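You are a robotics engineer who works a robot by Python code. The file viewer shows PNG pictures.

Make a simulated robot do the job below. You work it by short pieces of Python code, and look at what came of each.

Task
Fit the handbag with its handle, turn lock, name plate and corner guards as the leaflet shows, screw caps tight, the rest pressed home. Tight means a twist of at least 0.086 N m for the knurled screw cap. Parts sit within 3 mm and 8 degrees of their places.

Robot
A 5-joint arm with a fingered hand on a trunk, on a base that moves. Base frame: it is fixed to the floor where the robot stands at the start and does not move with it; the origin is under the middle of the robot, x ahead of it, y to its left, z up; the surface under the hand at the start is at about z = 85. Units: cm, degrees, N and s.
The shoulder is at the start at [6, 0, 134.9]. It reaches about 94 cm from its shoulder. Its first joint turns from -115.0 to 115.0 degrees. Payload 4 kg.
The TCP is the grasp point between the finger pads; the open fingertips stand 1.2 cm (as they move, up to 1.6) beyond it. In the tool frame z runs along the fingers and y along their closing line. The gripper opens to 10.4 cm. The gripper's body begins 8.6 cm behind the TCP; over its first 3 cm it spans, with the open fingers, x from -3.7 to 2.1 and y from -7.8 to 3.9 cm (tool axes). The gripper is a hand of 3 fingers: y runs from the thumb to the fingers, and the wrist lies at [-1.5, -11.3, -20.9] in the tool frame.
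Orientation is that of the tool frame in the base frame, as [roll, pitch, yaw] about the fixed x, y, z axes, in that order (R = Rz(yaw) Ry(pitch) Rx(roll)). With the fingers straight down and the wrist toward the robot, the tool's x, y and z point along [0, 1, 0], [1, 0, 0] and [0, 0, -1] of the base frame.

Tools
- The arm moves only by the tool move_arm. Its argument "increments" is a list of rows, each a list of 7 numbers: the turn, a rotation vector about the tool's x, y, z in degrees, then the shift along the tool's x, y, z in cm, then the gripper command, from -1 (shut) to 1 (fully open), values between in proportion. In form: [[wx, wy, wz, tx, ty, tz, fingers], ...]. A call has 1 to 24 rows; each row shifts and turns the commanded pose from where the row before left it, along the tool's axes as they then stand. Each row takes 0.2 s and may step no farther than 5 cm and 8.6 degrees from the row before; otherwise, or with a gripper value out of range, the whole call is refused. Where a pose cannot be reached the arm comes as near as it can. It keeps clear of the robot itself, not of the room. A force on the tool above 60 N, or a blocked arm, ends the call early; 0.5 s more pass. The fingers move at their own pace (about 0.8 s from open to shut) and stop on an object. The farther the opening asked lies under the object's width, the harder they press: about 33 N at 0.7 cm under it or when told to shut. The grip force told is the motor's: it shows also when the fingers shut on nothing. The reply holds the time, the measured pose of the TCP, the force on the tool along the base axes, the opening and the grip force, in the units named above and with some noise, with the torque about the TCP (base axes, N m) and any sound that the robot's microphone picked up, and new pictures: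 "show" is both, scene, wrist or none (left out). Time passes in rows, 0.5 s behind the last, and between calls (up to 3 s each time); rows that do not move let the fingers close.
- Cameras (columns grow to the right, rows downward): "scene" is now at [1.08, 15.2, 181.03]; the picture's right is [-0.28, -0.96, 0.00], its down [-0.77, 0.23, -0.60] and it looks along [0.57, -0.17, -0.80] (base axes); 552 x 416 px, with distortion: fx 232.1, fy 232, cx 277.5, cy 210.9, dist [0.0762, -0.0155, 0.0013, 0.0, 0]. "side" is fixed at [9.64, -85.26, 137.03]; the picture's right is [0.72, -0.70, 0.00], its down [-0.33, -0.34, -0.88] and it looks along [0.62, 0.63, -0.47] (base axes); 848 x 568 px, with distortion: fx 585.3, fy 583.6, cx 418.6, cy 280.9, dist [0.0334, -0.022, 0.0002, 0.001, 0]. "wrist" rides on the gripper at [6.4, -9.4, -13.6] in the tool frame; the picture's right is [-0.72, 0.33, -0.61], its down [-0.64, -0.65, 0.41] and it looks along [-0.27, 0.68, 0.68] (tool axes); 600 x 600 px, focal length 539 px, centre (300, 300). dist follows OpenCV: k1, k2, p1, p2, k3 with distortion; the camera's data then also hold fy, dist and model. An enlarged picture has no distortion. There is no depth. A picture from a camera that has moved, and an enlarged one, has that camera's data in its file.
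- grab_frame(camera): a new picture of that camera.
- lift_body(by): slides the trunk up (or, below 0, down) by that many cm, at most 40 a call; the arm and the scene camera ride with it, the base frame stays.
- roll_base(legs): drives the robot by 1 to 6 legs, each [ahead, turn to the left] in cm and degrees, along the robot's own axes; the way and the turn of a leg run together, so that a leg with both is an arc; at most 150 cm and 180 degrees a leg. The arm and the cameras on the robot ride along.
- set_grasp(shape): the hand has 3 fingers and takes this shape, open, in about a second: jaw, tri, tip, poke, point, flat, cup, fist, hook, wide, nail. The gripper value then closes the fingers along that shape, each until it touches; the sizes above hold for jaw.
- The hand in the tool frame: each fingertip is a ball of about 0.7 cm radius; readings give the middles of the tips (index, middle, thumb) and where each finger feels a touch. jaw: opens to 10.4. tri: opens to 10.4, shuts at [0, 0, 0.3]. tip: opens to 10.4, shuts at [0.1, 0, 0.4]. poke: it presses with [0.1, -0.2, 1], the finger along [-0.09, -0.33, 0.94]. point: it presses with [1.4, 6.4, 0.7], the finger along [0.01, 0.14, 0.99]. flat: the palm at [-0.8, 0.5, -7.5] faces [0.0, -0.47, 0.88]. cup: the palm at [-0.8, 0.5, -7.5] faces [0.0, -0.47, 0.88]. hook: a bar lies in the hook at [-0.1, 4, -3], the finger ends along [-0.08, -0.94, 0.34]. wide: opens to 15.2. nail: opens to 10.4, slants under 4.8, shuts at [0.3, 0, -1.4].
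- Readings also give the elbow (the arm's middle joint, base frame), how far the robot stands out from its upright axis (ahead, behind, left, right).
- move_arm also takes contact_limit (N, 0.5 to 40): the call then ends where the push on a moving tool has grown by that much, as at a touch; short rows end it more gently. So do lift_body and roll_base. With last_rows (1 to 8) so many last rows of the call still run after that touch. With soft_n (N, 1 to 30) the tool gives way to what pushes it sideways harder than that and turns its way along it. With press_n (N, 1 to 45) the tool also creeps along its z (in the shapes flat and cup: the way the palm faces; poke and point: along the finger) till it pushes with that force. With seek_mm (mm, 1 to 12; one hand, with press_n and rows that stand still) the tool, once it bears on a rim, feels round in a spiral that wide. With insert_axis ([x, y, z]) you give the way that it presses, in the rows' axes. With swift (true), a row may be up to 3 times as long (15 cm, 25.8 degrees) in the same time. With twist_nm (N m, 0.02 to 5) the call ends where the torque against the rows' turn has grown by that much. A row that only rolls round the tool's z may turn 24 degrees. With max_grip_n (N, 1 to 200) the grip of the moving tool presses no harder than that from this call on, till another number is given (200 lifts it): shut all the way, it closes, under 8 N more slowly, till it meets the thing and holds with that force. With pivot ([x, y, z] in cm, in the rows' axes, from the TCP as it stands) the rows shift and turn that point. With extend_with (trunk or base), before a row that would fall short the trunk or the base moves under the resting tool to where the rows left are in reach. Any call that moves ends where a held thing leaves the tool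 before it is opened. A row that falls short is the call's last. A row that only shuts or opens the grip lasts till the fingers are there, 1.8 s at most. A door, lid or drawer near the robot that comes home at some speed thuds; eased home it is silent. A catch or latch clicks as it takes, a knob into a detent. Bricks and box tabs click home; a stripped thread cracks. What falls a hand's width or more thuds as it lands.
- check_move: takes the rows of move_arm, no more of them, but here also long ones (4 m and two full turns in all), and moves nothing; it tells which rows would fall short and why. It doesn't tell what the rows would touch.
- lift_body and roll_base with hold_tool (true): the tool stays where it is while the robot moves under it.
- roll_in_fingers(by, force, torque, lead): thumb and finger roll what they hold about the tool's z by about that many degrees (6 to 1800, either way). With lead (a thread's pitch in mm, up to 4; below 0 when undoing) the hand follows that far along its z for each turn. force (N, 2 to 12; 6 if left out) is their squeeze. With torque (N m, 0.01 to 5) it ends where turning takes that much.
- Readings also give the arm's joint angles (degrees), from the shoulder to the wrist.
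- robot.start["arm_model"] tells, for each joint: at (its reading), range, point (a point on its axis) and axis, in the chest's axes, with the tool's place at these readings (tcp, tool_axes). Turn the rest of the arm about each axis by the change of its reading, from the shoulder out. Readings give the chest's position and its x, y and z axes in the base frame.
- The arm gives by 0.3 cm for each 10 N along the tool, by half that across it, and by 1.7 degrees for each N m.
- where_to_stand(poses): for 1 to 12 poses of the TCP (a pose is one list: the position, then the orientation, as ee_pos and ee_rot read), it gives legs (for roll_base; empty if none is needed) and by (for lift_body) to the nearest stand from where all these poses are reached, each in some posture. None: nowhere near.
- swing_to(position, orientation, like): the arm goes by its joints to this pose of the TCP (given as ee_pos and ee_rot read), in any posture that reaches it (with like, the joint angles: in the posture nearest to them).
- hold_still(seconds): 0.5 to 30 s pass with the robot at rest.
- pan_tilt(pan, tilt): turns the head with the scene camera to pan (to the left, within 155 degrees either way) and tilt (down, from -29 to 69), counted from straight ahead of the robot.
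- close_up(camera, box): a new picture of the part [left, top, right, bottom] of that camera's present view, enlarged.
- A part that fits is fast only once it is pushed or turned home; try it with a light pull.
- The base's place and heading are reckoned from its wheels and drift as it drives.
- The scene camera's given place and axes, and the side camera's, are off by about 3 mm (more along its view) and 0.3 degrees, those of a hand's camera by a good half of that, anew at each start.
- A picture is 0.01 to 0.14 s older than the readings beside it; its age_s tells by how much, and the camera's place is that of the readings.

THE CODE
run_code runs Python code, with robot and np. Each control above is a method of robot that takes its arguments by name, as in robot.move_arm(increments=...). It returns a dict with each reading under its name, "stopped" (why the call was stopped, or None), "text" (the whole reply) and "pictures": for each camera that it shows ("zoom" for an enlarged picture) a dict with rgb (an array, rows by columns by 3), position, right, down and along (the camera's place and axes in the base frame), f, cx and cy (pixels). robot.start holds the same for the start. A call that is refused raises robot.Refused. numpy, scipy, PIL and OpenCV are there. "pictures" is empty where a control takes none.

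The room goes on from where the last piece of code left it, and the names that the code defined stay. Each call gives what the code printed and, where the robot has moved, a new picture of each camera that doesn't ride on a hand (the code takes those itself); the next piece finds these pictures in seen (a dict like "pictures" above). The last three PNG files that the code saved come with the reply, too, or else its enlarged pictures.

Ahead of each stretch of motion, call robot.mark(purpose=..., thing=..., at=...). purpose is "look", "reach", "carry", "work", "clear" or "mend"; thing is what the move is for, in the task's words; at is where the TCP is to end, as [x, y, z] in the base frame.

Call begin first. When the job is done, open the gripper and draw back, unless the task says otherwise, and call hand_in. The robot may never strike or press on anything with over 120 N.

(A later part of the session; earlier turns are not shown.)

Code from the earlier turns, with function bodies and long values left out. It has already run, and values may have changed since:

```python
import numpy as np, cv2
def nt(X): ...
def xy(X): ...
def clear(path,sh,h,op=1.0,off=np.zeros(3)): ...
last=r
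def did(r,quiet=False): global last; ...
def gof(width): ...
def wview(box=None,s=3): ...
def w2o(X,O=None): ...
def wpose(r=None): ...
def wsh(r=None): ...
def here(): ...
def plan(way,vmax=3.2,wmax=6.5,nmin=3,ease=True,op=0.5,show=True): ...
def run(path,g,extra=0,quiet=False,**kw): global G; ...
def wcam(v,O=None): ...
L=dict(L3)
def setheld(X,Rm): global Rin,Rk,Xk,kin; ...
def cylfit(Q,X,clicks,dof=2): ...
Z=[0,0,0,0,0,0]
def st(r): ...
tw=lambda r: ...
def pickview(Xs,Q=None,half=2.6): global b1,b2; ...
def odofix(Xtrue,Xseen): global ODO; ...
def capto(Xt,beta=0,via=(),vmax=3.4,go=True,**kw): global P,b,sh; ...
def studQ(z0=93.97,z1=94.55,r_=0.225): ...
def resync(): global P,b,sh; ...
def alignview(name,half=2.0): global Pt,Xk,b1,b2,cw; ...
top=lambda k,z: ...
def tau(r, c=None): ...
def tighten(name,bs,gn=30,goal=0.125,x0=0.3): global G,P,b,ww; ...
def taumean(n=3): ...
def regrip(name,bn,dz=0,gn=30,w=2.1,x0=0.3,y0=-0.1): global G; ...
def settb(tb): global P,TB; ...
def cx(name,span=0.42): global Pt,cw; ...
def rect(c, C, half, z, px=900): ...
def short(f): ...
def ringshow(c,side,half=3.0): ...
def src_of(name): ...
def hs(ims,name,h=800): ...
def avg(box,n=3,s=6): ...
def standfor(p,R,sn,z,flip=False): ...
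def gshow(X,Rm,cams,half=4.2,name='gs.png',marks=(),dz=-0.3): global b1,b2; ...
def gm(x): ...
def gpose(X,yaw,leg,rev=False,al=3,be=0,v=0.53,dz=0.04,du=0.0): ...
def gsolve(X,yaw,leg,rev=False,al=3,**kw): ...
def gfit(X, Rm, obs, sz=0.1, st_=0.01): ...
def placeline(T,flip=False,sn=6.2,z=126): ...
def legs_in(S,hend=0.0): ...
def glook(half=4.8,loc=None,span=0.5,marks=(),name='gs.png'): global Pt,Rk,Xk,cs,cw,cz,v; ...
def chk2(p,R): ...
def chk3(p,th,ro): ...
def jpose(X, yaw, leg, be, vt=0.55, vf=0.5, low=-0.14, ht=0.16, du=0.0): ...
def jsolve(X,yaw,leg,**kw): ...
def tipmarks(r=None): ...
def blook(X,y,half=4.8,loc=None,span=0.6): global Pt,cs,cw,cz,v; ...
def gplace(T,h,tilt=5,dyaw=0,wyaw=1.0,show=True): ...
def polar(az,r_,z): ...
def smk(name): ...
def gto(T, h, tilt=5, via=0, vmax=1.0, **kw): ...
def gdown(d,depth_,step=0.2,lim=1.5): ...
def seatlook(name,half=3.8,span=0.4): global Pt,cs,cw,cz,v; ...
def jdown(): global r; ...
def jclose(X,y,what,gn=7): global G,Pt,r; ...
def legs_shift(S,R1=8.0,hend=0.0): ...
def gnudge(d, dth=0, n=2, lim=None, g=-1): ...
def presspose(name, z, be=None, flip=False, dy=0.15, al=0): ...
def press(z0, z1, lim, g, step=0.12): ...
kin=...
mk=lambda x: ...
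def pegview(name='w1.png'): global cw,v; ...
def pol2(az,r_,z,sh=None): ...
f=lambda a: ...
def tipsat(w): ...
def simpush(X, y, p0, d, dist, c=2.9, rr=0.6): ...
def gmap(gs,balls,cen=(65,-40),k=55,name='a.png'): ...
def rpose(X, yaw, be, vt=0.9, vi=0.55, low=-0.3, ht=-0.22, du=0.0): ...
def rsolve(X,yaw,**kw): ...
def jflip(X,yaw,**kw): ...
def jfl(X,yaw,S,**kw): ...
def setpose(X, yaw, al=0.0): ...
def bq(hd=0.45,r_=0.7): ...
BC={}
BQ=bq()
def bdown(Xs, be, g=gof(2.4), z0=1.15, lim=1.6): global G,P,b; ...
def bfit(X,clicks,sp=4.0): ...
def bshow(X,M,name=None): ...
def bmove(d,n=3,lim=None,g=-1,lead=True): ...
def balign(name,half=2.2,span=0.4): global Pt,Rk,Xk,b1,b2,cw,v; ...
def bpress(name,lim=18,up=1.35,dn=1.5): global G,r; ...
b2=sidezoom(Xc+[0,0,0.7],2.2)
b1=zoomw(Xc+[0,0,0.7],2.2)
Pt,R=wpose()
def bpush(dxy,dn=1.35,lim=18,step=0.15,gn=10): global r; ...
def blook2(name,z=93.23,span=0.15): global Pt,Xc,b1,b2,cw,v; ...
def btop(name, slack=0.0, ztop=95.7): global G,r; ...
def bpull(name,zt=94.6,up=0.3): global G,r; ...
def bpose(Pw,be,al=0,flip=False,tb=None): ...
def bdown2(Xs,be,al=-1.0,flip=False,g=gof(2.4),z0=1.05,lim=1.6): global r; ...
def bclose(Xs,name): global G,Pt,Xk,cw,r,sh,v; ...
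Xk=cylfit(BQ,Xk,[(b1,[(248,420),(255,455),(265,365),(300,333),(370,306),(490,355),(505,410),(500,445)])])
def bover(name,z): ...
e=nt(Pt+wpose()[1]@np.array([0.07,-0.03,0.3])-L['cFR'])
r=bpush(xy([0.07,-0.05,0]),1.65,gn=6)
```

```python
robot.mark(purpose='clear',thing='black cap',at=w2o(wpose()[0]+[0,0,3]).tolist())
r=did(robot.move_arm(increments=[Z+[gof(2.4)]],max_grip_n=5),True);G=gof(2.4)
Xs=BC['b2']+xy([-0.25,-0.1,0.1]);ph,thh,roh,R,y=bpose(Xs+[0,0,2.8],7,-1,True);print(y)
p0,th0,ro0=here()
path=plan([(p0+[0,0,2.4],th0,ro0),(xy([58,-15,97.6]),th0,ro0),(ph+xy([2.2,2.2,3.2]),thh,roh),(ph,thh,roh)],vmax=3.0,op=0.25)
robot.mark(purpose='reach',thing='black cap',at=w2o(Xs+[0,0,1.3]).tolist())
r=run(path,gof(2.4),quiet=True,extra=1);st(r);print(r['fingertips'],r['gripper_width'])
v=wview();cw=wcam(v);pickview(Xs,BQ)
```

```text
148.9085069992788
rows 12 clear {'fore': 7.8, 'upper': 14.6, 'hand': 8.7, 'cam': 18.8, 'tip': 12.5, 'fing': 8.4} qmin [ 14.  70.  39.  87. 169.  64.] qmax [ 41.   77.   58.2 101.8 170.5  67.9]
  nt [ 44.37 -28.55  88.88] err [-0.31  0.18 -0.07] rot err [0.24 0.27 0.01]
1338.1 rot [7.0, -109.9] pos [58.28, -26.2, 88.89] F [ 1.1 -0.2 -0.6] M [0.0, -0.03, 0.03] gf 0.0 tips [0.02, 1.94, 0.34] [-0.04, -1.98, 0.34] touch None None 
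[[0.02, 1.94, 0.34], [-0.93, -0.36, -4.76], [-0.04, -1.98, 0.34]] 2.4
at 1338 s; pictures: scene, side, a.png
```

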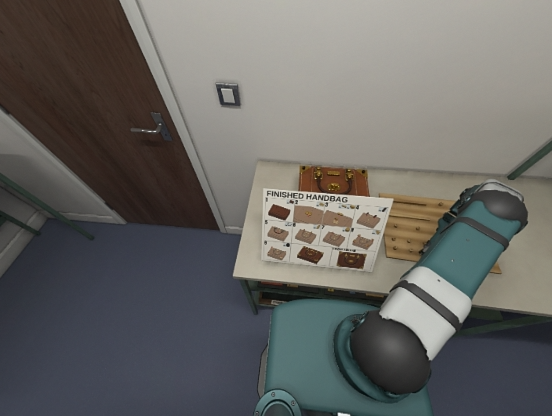

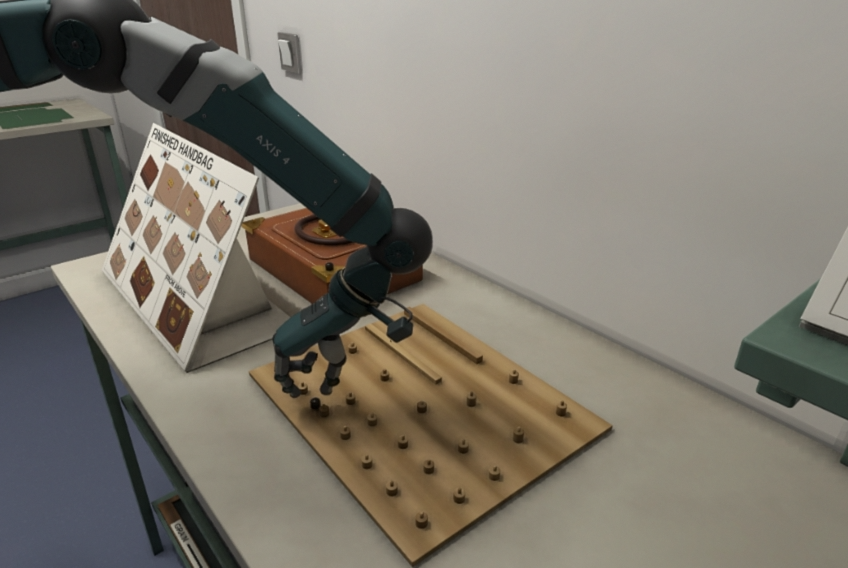

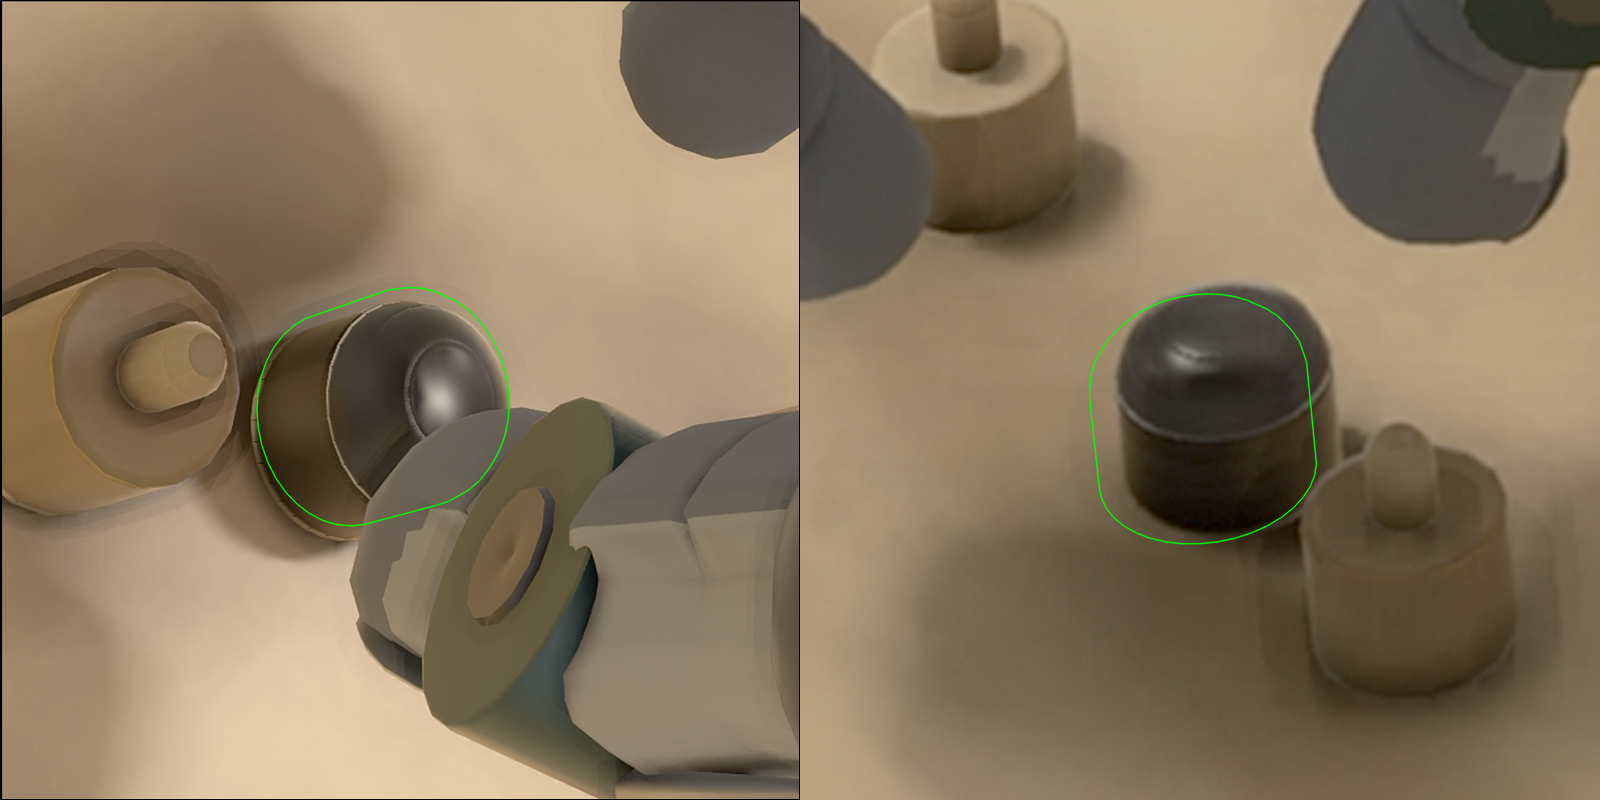

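```python
Xs=cylfit(BQ,Xs,[(b1,[(252,420),(268,490),(325,540),(268,355),(335,322),(400,301),(465,320),(507,390)])])
bdown2(Xs,7,-1,True)
v=wview();cw=wcam(v);pickview(Xs,BQ)
```

```text
cylfit [ 44.82 -28.76  85.73] [-0.   -0.01 -0.02 -0.03  0.01 -0.   -0.02 -0.03]
STOPPED stopped in row 7: the force on the tool changed by as much as was asked; the commanded pose now lies on the row's line, as far along as the tool got
  nt [ 44.94 -28.87  87.03] err [ 0.16 -0.11  0.19] rot err [-0.34 -0.29 -0.07]
1340.2 rot [6.9, -109.9] pos [58.9, -26.37, 86.98] F [-0.1  0.5  0.6] M [0.0, -0.03, 0.06] gf 0.1 tips [0.02, 1.94, 0.34] [-0.04, -1.98, 0.34] touch [None, None, [0.38, -2.36, 1.23]] stopped in row 7: the force on the tool changed by as much as was asked; the commanded pose now lies on the row's line, as far along as the tool got 
pinch over cap [ 0.17 -0.11  0.88] [[0.02, 1.94, 0.34], [-0.93, -0.36, -4.76], [-0.04, -1.98, 0.34]]
at 1340 s; pictures: scene, side, a.png
```

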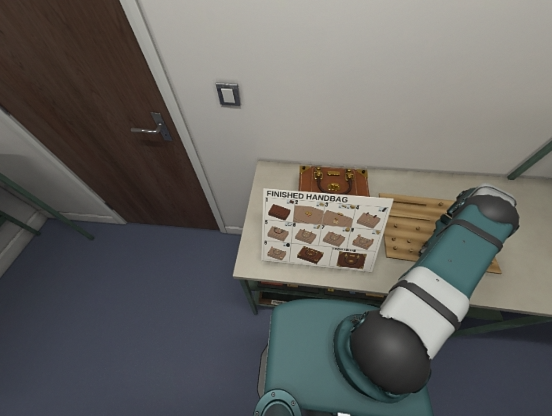

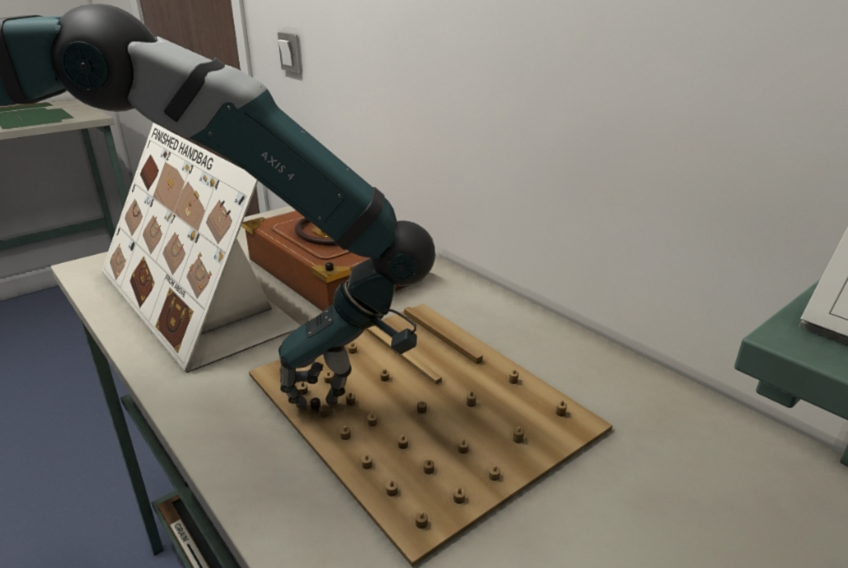

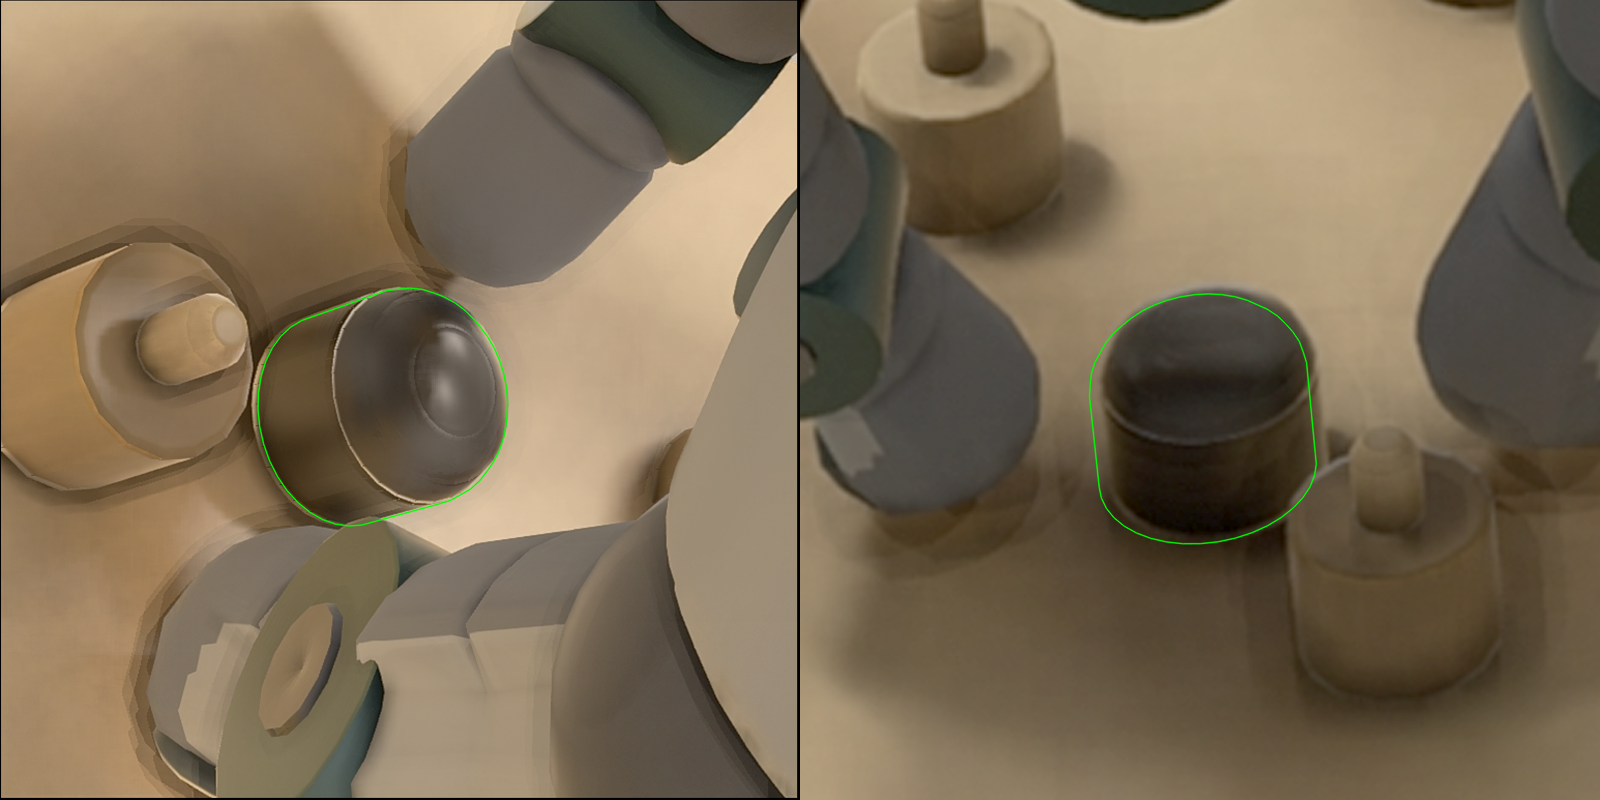

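```python
bclose(Xs,'FL')
```

```text
sideways -0.01
1341.3 rot [6.9, -109.9] pos [58.9, -26.38, 86.97] F [-0.2 -0.1  0.2] M [0.03, -0.01, -0.01] gf 4.6 tips [0.16, 1.29, 0.32] [0.05, -1.4, 0.21] touch [[0.07, 0.56, 0.43], None, [-0.02, -0.7, 0.18]] None 
1.79 [[0.16, 1.29, 0.32], [-0.72, -0.41, -5.51], [0.05, -1.4, 0.21]]
[ 0.14 -0.08  1.27]
  nt [ 44.96 -28.88  88.59] err [ 0.05 -0.03  0.21] rot err [-0.07 -0.1   0.08]
1342.4 rot [6.9, -109.8] pos [58.9, -26.46, 88.66] F [-0.2 -0.6 -0.7] M [-0.03, 0.0, -0.02] gf 4.5 tips [0.16, 1.29, 0.32] [-0.01, -1.31, 0.24] touch [[0.06, 0.59, 0.41], None, [0.0, -0.58, 0.21]] None 
1.79
at 1342 s; pictures: scene, side, a.png
```

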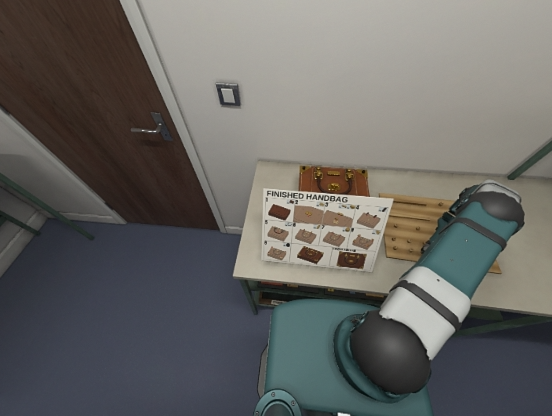

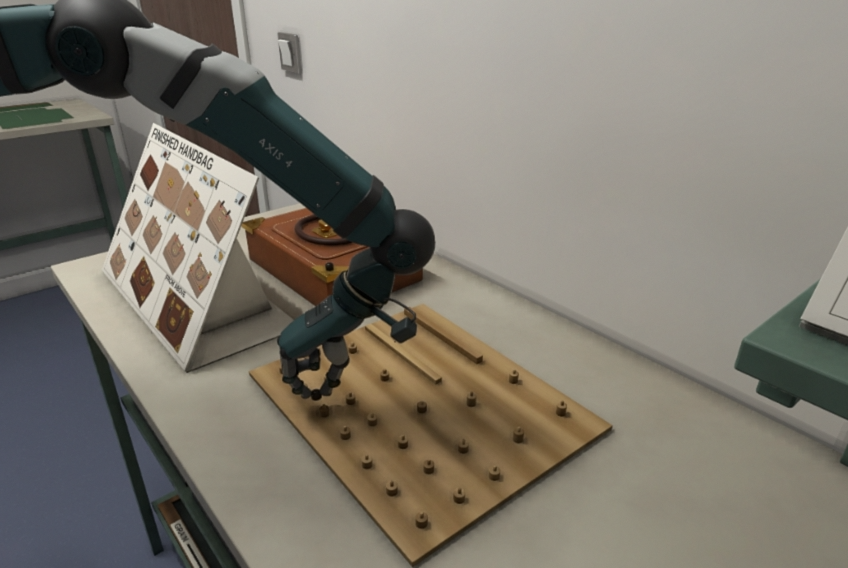

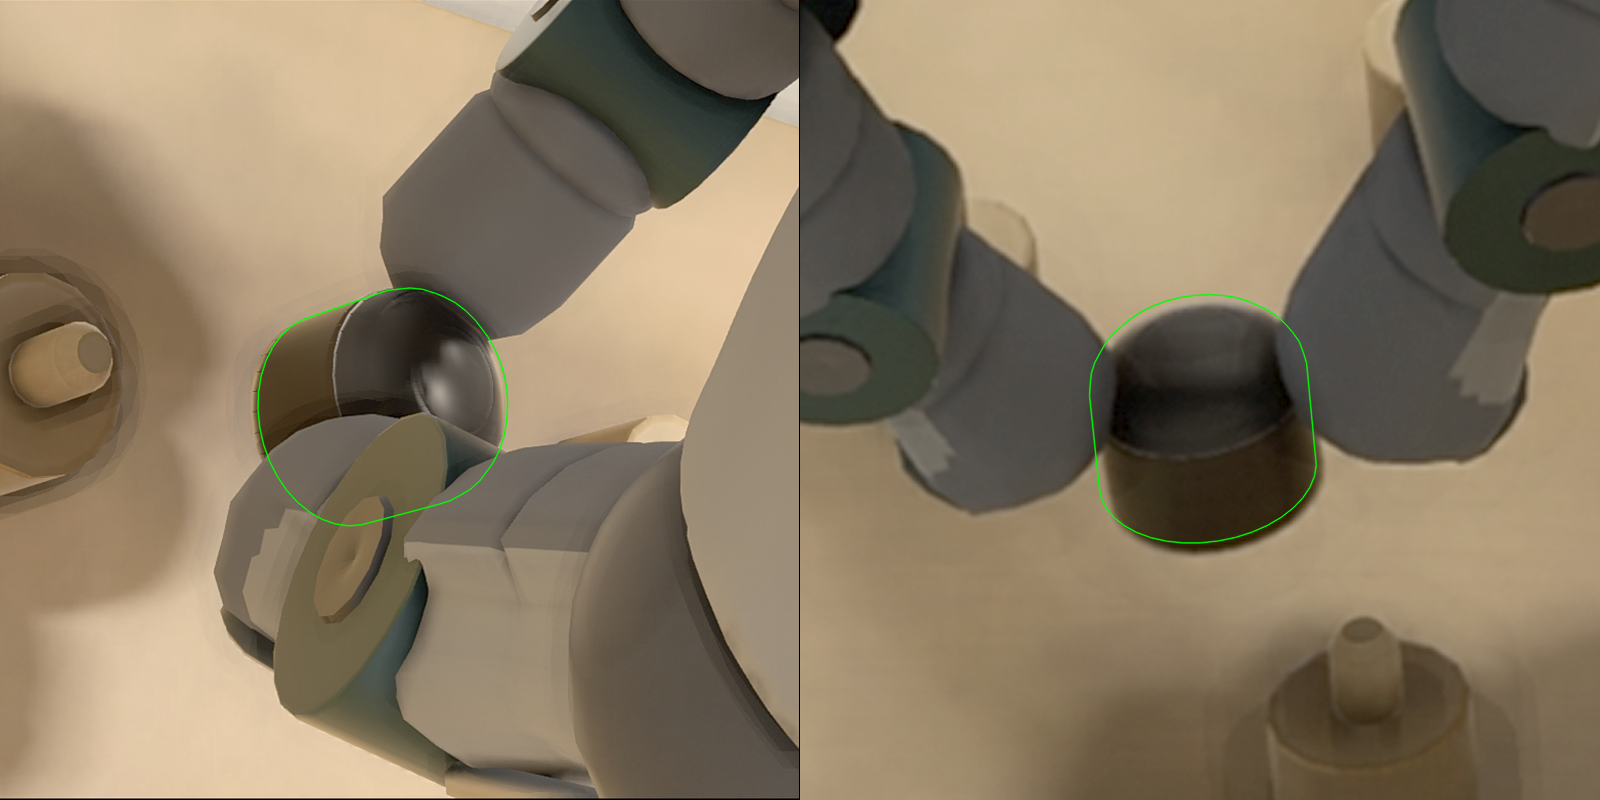

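```python
pt,tht,rot_,R,y=bpose(np.r_[L['cFL'][:2],94.75],7,-0.5,True,kin)
p0,th0,ro0=here()
way=[(p0+xy([0.6,0.6,2.5]),th0,ro0),(xy([53,-20.5,97]),tht,rot_),(xy([59.6,-9.5,99.6]),tht,rot_),(xy([60.2,5,99.8]),tht,rot_),(pt+xy([0,-2,2.6]),tht,rot_),(pt,tht,rot_)]
path=plan(way,vmax=3.4,op=0.2)
cl=clear(path,*wsh(),0.2)
if min(cl.values())>4:
    r=run(path,-1,quiet=True,extra=1);st(r);print(r['gripper_width'],r['joint angles'])
    balign('FL',span=1.0)
```

```text
rows 20 clear {'fore': 7.4, 'upper': 14.7, 'hand': 7.7, 'cam': 18.5, 'tip': 11.7, 'fing': 7.2} qmin [-14.  68.  40.  87. 169.  64.] qmax [ 40.5  77.1  58.6 101.5 168.8  67.8]
  nt [60.35 18.19 96.04] err [ 0.15 -0.07  0.01] rot err [-0.02  0.22 -0.04]
1346.9 rot [7.0, -54.8] pos [64.86, 22.72, 96.09] F [0.  0.  0.2] M [-0.01, -0.01, 0.01] gf 4.5 tips [0.05, 1.13, 0.32] [0.1, -1.21, 0.19] touch [[0.05, 0.68, 0.41], None, [0.05, -0.78, 0.27]] None 
1.1 [-14.0, 78.2, 0.0, 38.2, 0.0, 101.9, 168.5]
locbag n 72 of 100 rms 0.01 shift [-0.1   0.02  0.02] rot [ 0.02 -0.02 -0.07]
cap [60.31 18.25 94.78] off the stud [ 0.04 -0.04]
at 1347 s; pictures: scene, side, a.png
```

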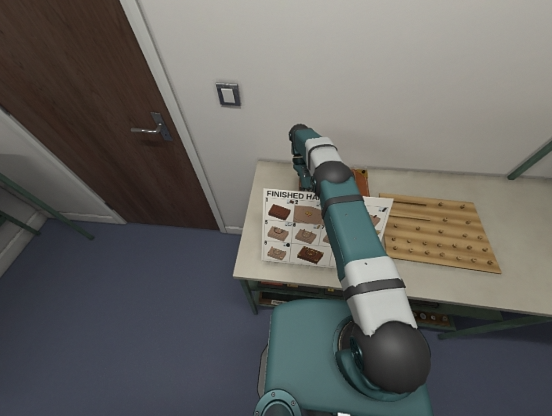

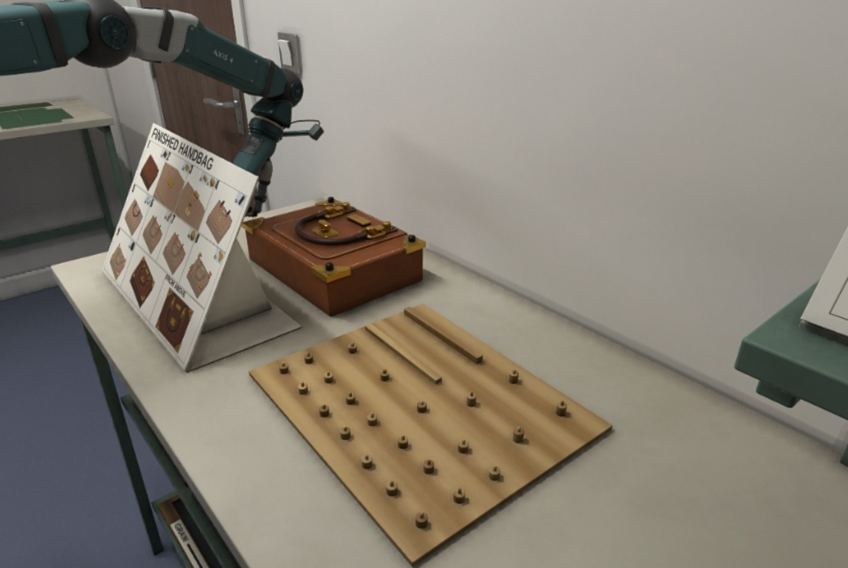

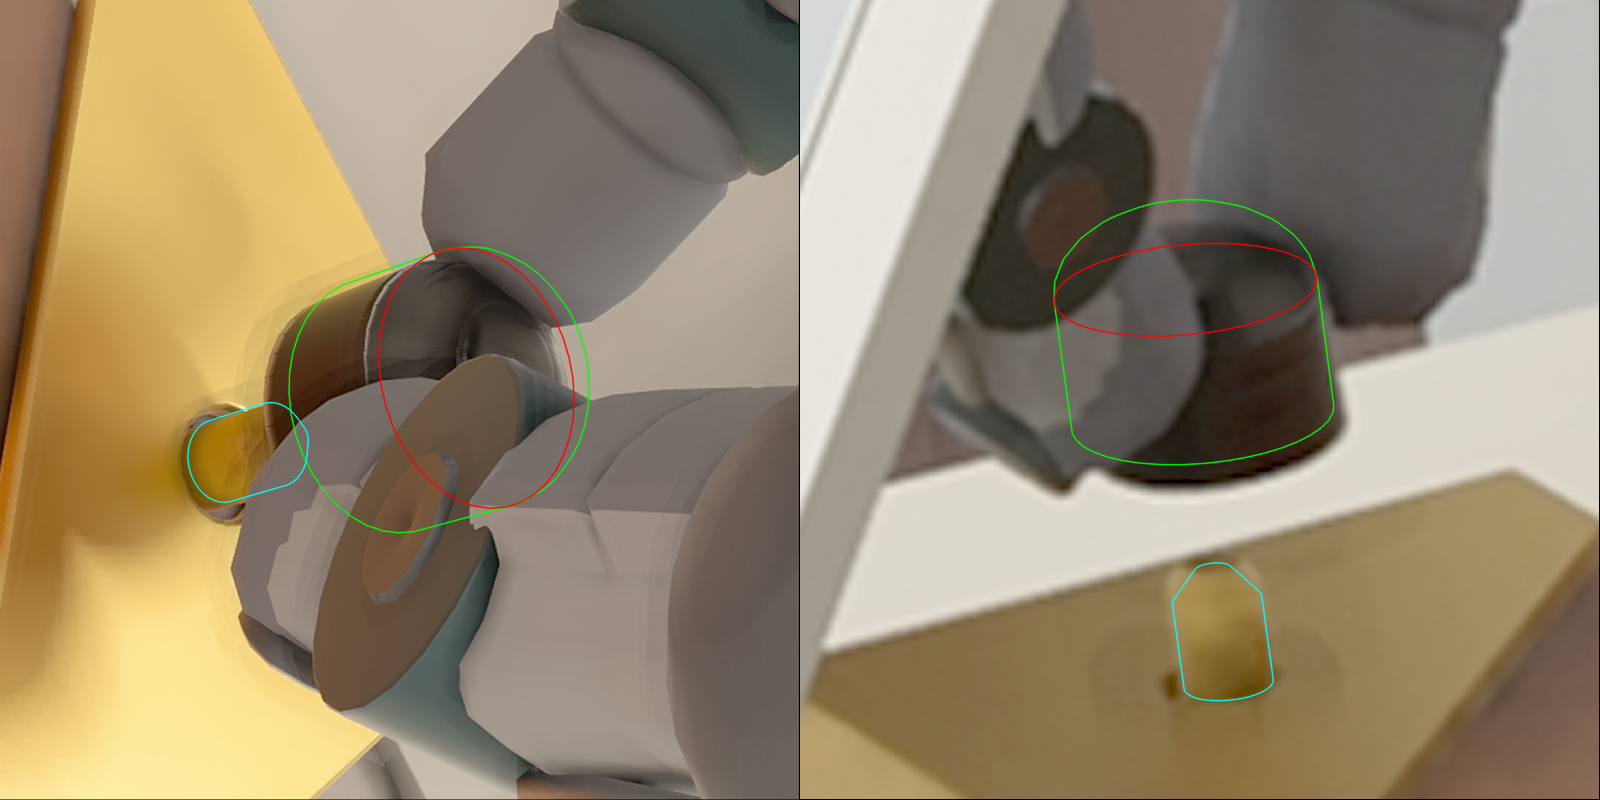

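```python
Xh,Mh=bfit(Xk,[(b1,[(264,405),(272,445),(272,345),(305,305),(390,270),(440,261),(568,385)]),(b2,[(300,472),(350,487),(420,487),(490,470),(535,445),(546,415),(537,350),(390,218),(440,222)])],sp=6)
setheld(Xh,Mh);print(kin)
r=bmove(np.r_[L['cFL'][:2],94.08]-Xh+xy([-0.02,0,0]),3,2)
balign('FL',span=0.3)
```

```text
bfit [60.39 18.26 94.64] axis lean (n,t) deg [-2.2 -0.8] [-0.01 -0.   -0.02 -0.01 -0.01  0.02 -0.02 -0.01 -0.   -0.01  0.    0.    0.01 -0.   -0.01 -0.01]
[ 0.18 -0.16  1.41]
  nt [60.18 18.3  95.5 ] err [0.07 0.05 0.02] rot err [-0.02 -0.03 -0.  ]
1347.8 rot [7.0, -54.7] pos [64.67, 22.84, 95.45] F [ 0.8  0.8 -0.4] M [-0.01, -0.01, 0.02] gf 5.6 tips [0.05, 1.13, 0.32] [0.1, -1.21, 0.19] touch [[-0.06, 0.62, 0.45], None, [0.11, -0.7, 0.34]] None 
locbag n 70 of 94 rms 0.01 shift [-0.02 -0.11  0.1 ] rot [-0.01 -0.02 -0.03]
cap [60.29 18.24 94.18] off the stud [ 0.02 -0.06]
at 1348 s; pictures: scene, side, a.png
```

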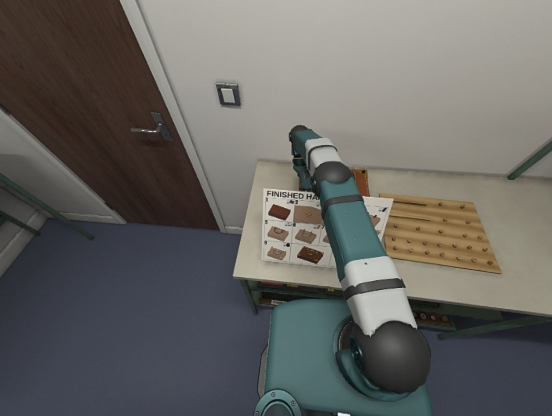

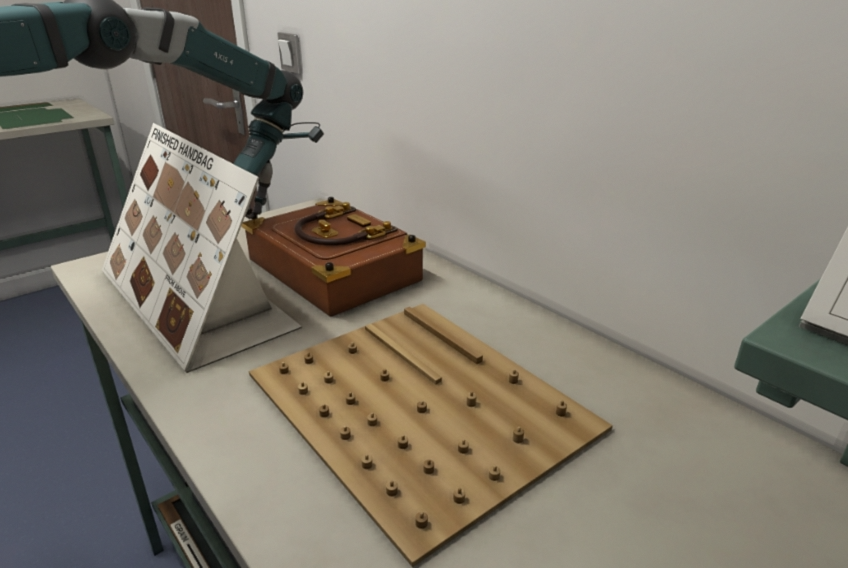

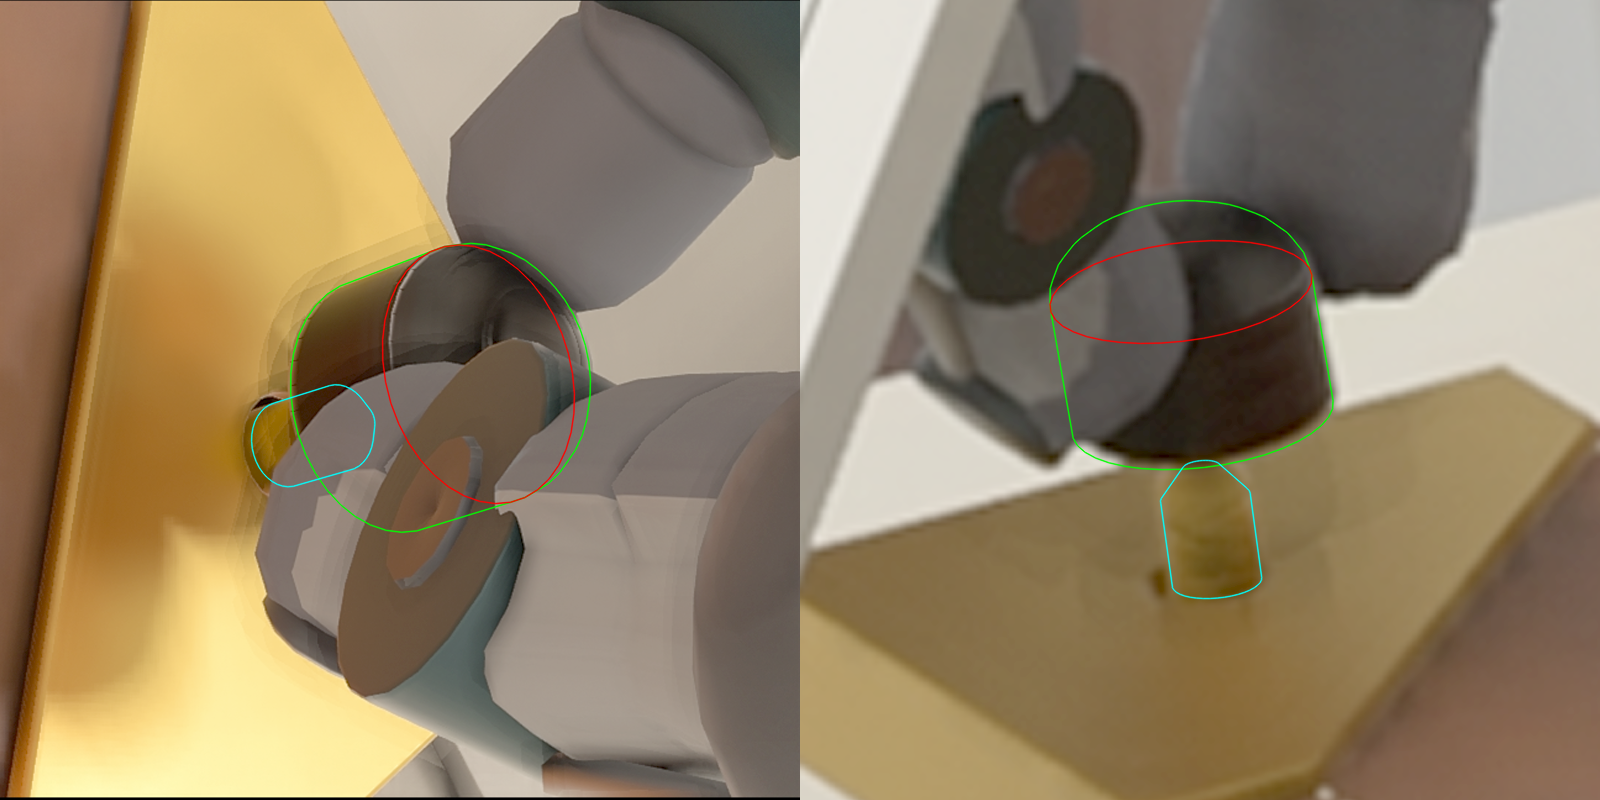

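```python
r=bmove(xy([-0.02,0.05,-1.0]),7,1.6)
balign('FL',span=0.2)
```

```text
STOPPED stopped in row 7: the force on the tool changed by as much as was asked; the commanded pose now lies on the row's line, as far along as the tool got
  nt [60.14 18.2  94.68] err [ 0.01 -0.03  0.18] rot err [-0.   -0.   -0.09]
1349.9 rot [7.0, -54.8] pos [64.65, 22.88, 94.7] F [ 0.6 -0.5  0.6] M [0.0, -0.01, 0.0] gf 3.1 tips [0.05, 1.13, 0.32] [-0.1, -1.32, 0.24] touch [[-0.02, 0.58, 0.41], None, [-0.07, -0.69, 0.34]] stopped in row 7: the force on the tool changed by as much as was asked; the commanded pose now lies on the row's line, as far along as the tool got 
locbag n 71 of 92 rms 0.011 shift [ 0.05 -0.    0.08] rot [-0.   -0.02  0.03]
cap [60.33 18.25 93.35] off the stud [ 0.07 -0.05]
at 1350 s; pictures: scene, side, a.png
```

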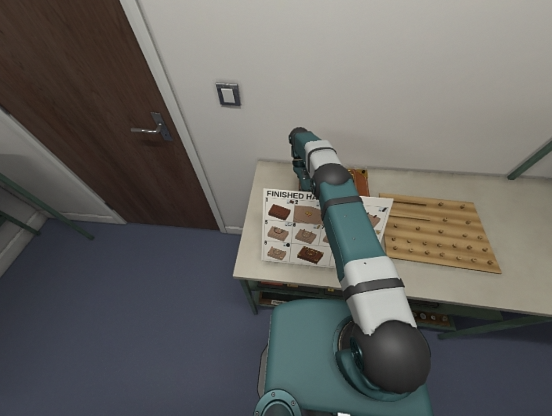

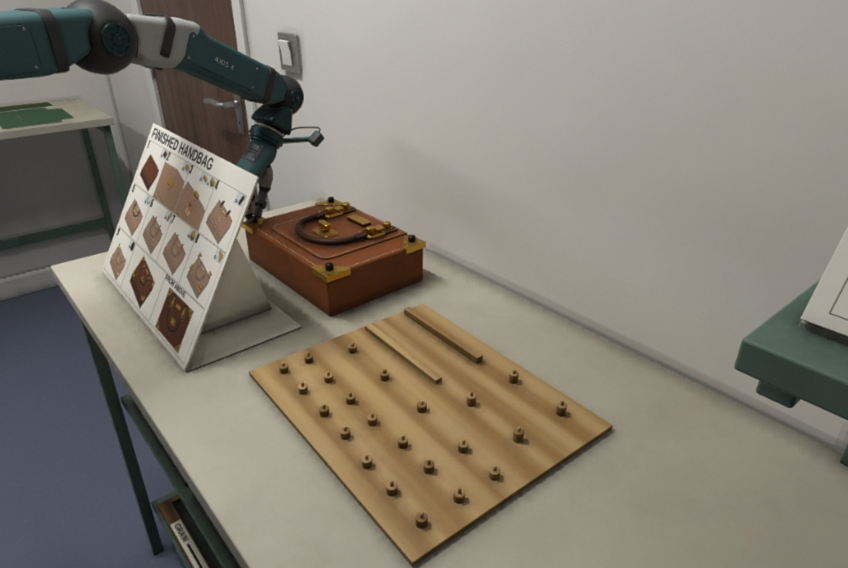

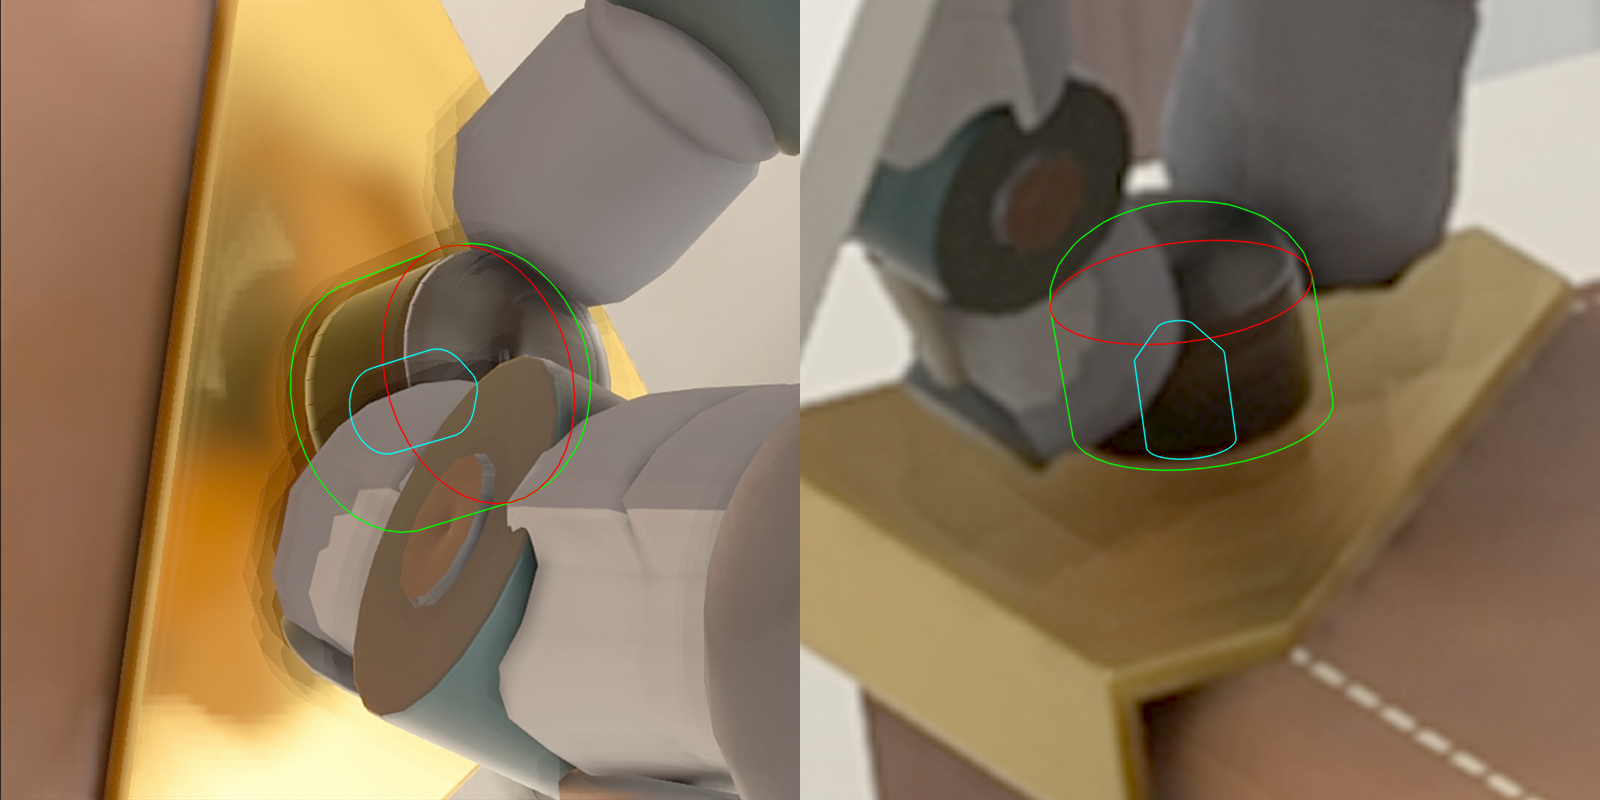

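```python
btop('FL',slack=0.05,ztop=95.75)
if last['grasp_force']<3: r=did(robot.move_arm(increments=[Z+[-1]],max_grip_n=6),True);print(r['fingertips'],r['grasp_force'])
blook2('FL',93.37,0.25);e=nt(Pt+wpose()[1]@np.array([0.07,0.0,0.3])-L['cFL']);print(e)
```

```text
shift [0.03 0.12 0.  ] up 0.98
  nt [60.29 18.28 95.37] err [0.08 0.05 0.04] rot err [-0.05  0.01 -0.02]
1351.7 rot [6.9, -54.7] pos [64.86, 23.01, 95.4] F [ 0.5 -0.3  0.7] M [-0.02, 0.01, 0.0] gf 0.0 tips [-0.04, 1.91, 0.43] [0.02, -1.97, 0.21] touch None None 
  nt [60.16 18.22 95.74] err [-0.06 -0.09  0.08] rot err [-0.05 -0.02 -0.09]
1353.6 rot [6.9, -54.7] pos [64.64, 22.84, 95.75] F [ 0.1  0.2 -0.1] M [-0.01, 0.01, 0.02] gf 6.1 tips [0.23, 0.43, 0.38] [0.05, -0.71, 0.26] touch None None 
0.02
locbag n 71 of 94 rms 0.013 shift [0.01 0.01 0.02] rot [ 0.03 -0.02 -0.04]
[-0.08 -0.09  1.58]
at 1354 s; pictures: scene, side, a.png
```

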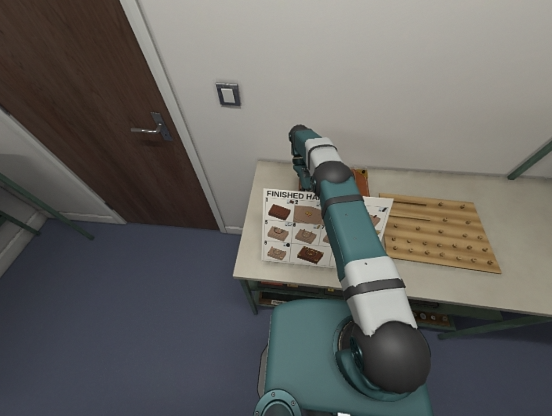

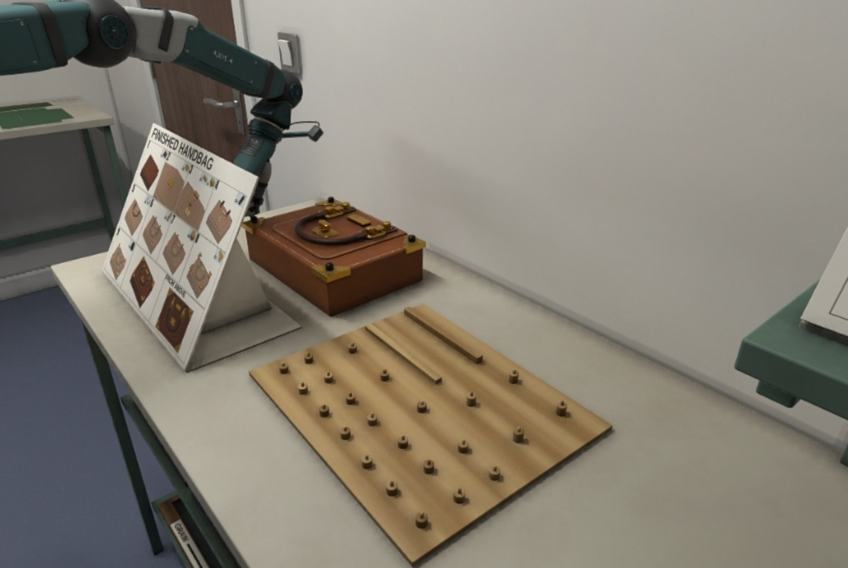

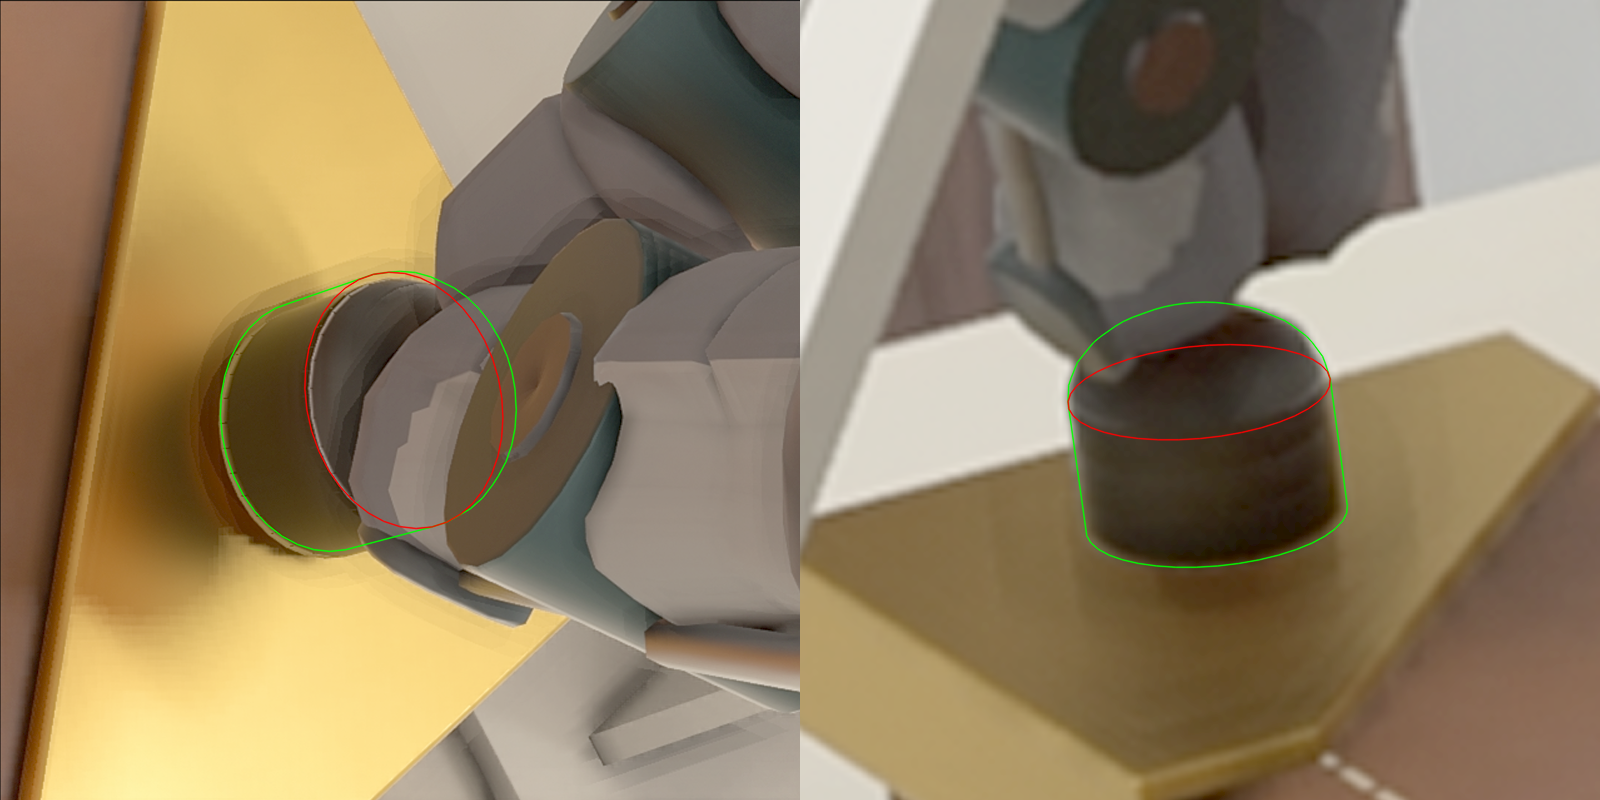

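```python
r=bpush(xy([-0.03,0.1,0]),1.65,gn=6)
blook2('FL',93.23,0.25)
```

```text
STOPPED stopped in row 10: the force on the tool changed by as much as was asked; the commanded pose now lies on the row's line, as far along as the tool got
  nt [60.15 18.2  95.4 ] err [ 0.01 -0.14  1.31] rot err [-0.03  0.05 -0.08]
1356.1 rot [6.9, -54.7] pos [64.66, 22.86, 95.37] F [-2.9 -1.2  5.7] M [0.03, 0.02, -0.02] gf 6.1 tips [0.18, 0.25, 0.3] [-0.22, -0.86, 0.37] touch None stopped in row 10: the force on the tool changed by as much as was asked; the commanded pose now lies on the row's line, as far along as the tool got snap
heard snap 0.02
locbag n 70 of 88 rms 0.012 shift [-0.06  0.04  0.03] rot [ 0.03 -0.02  0.04]
at 1356 s; pictures: scene, side, a.png
```

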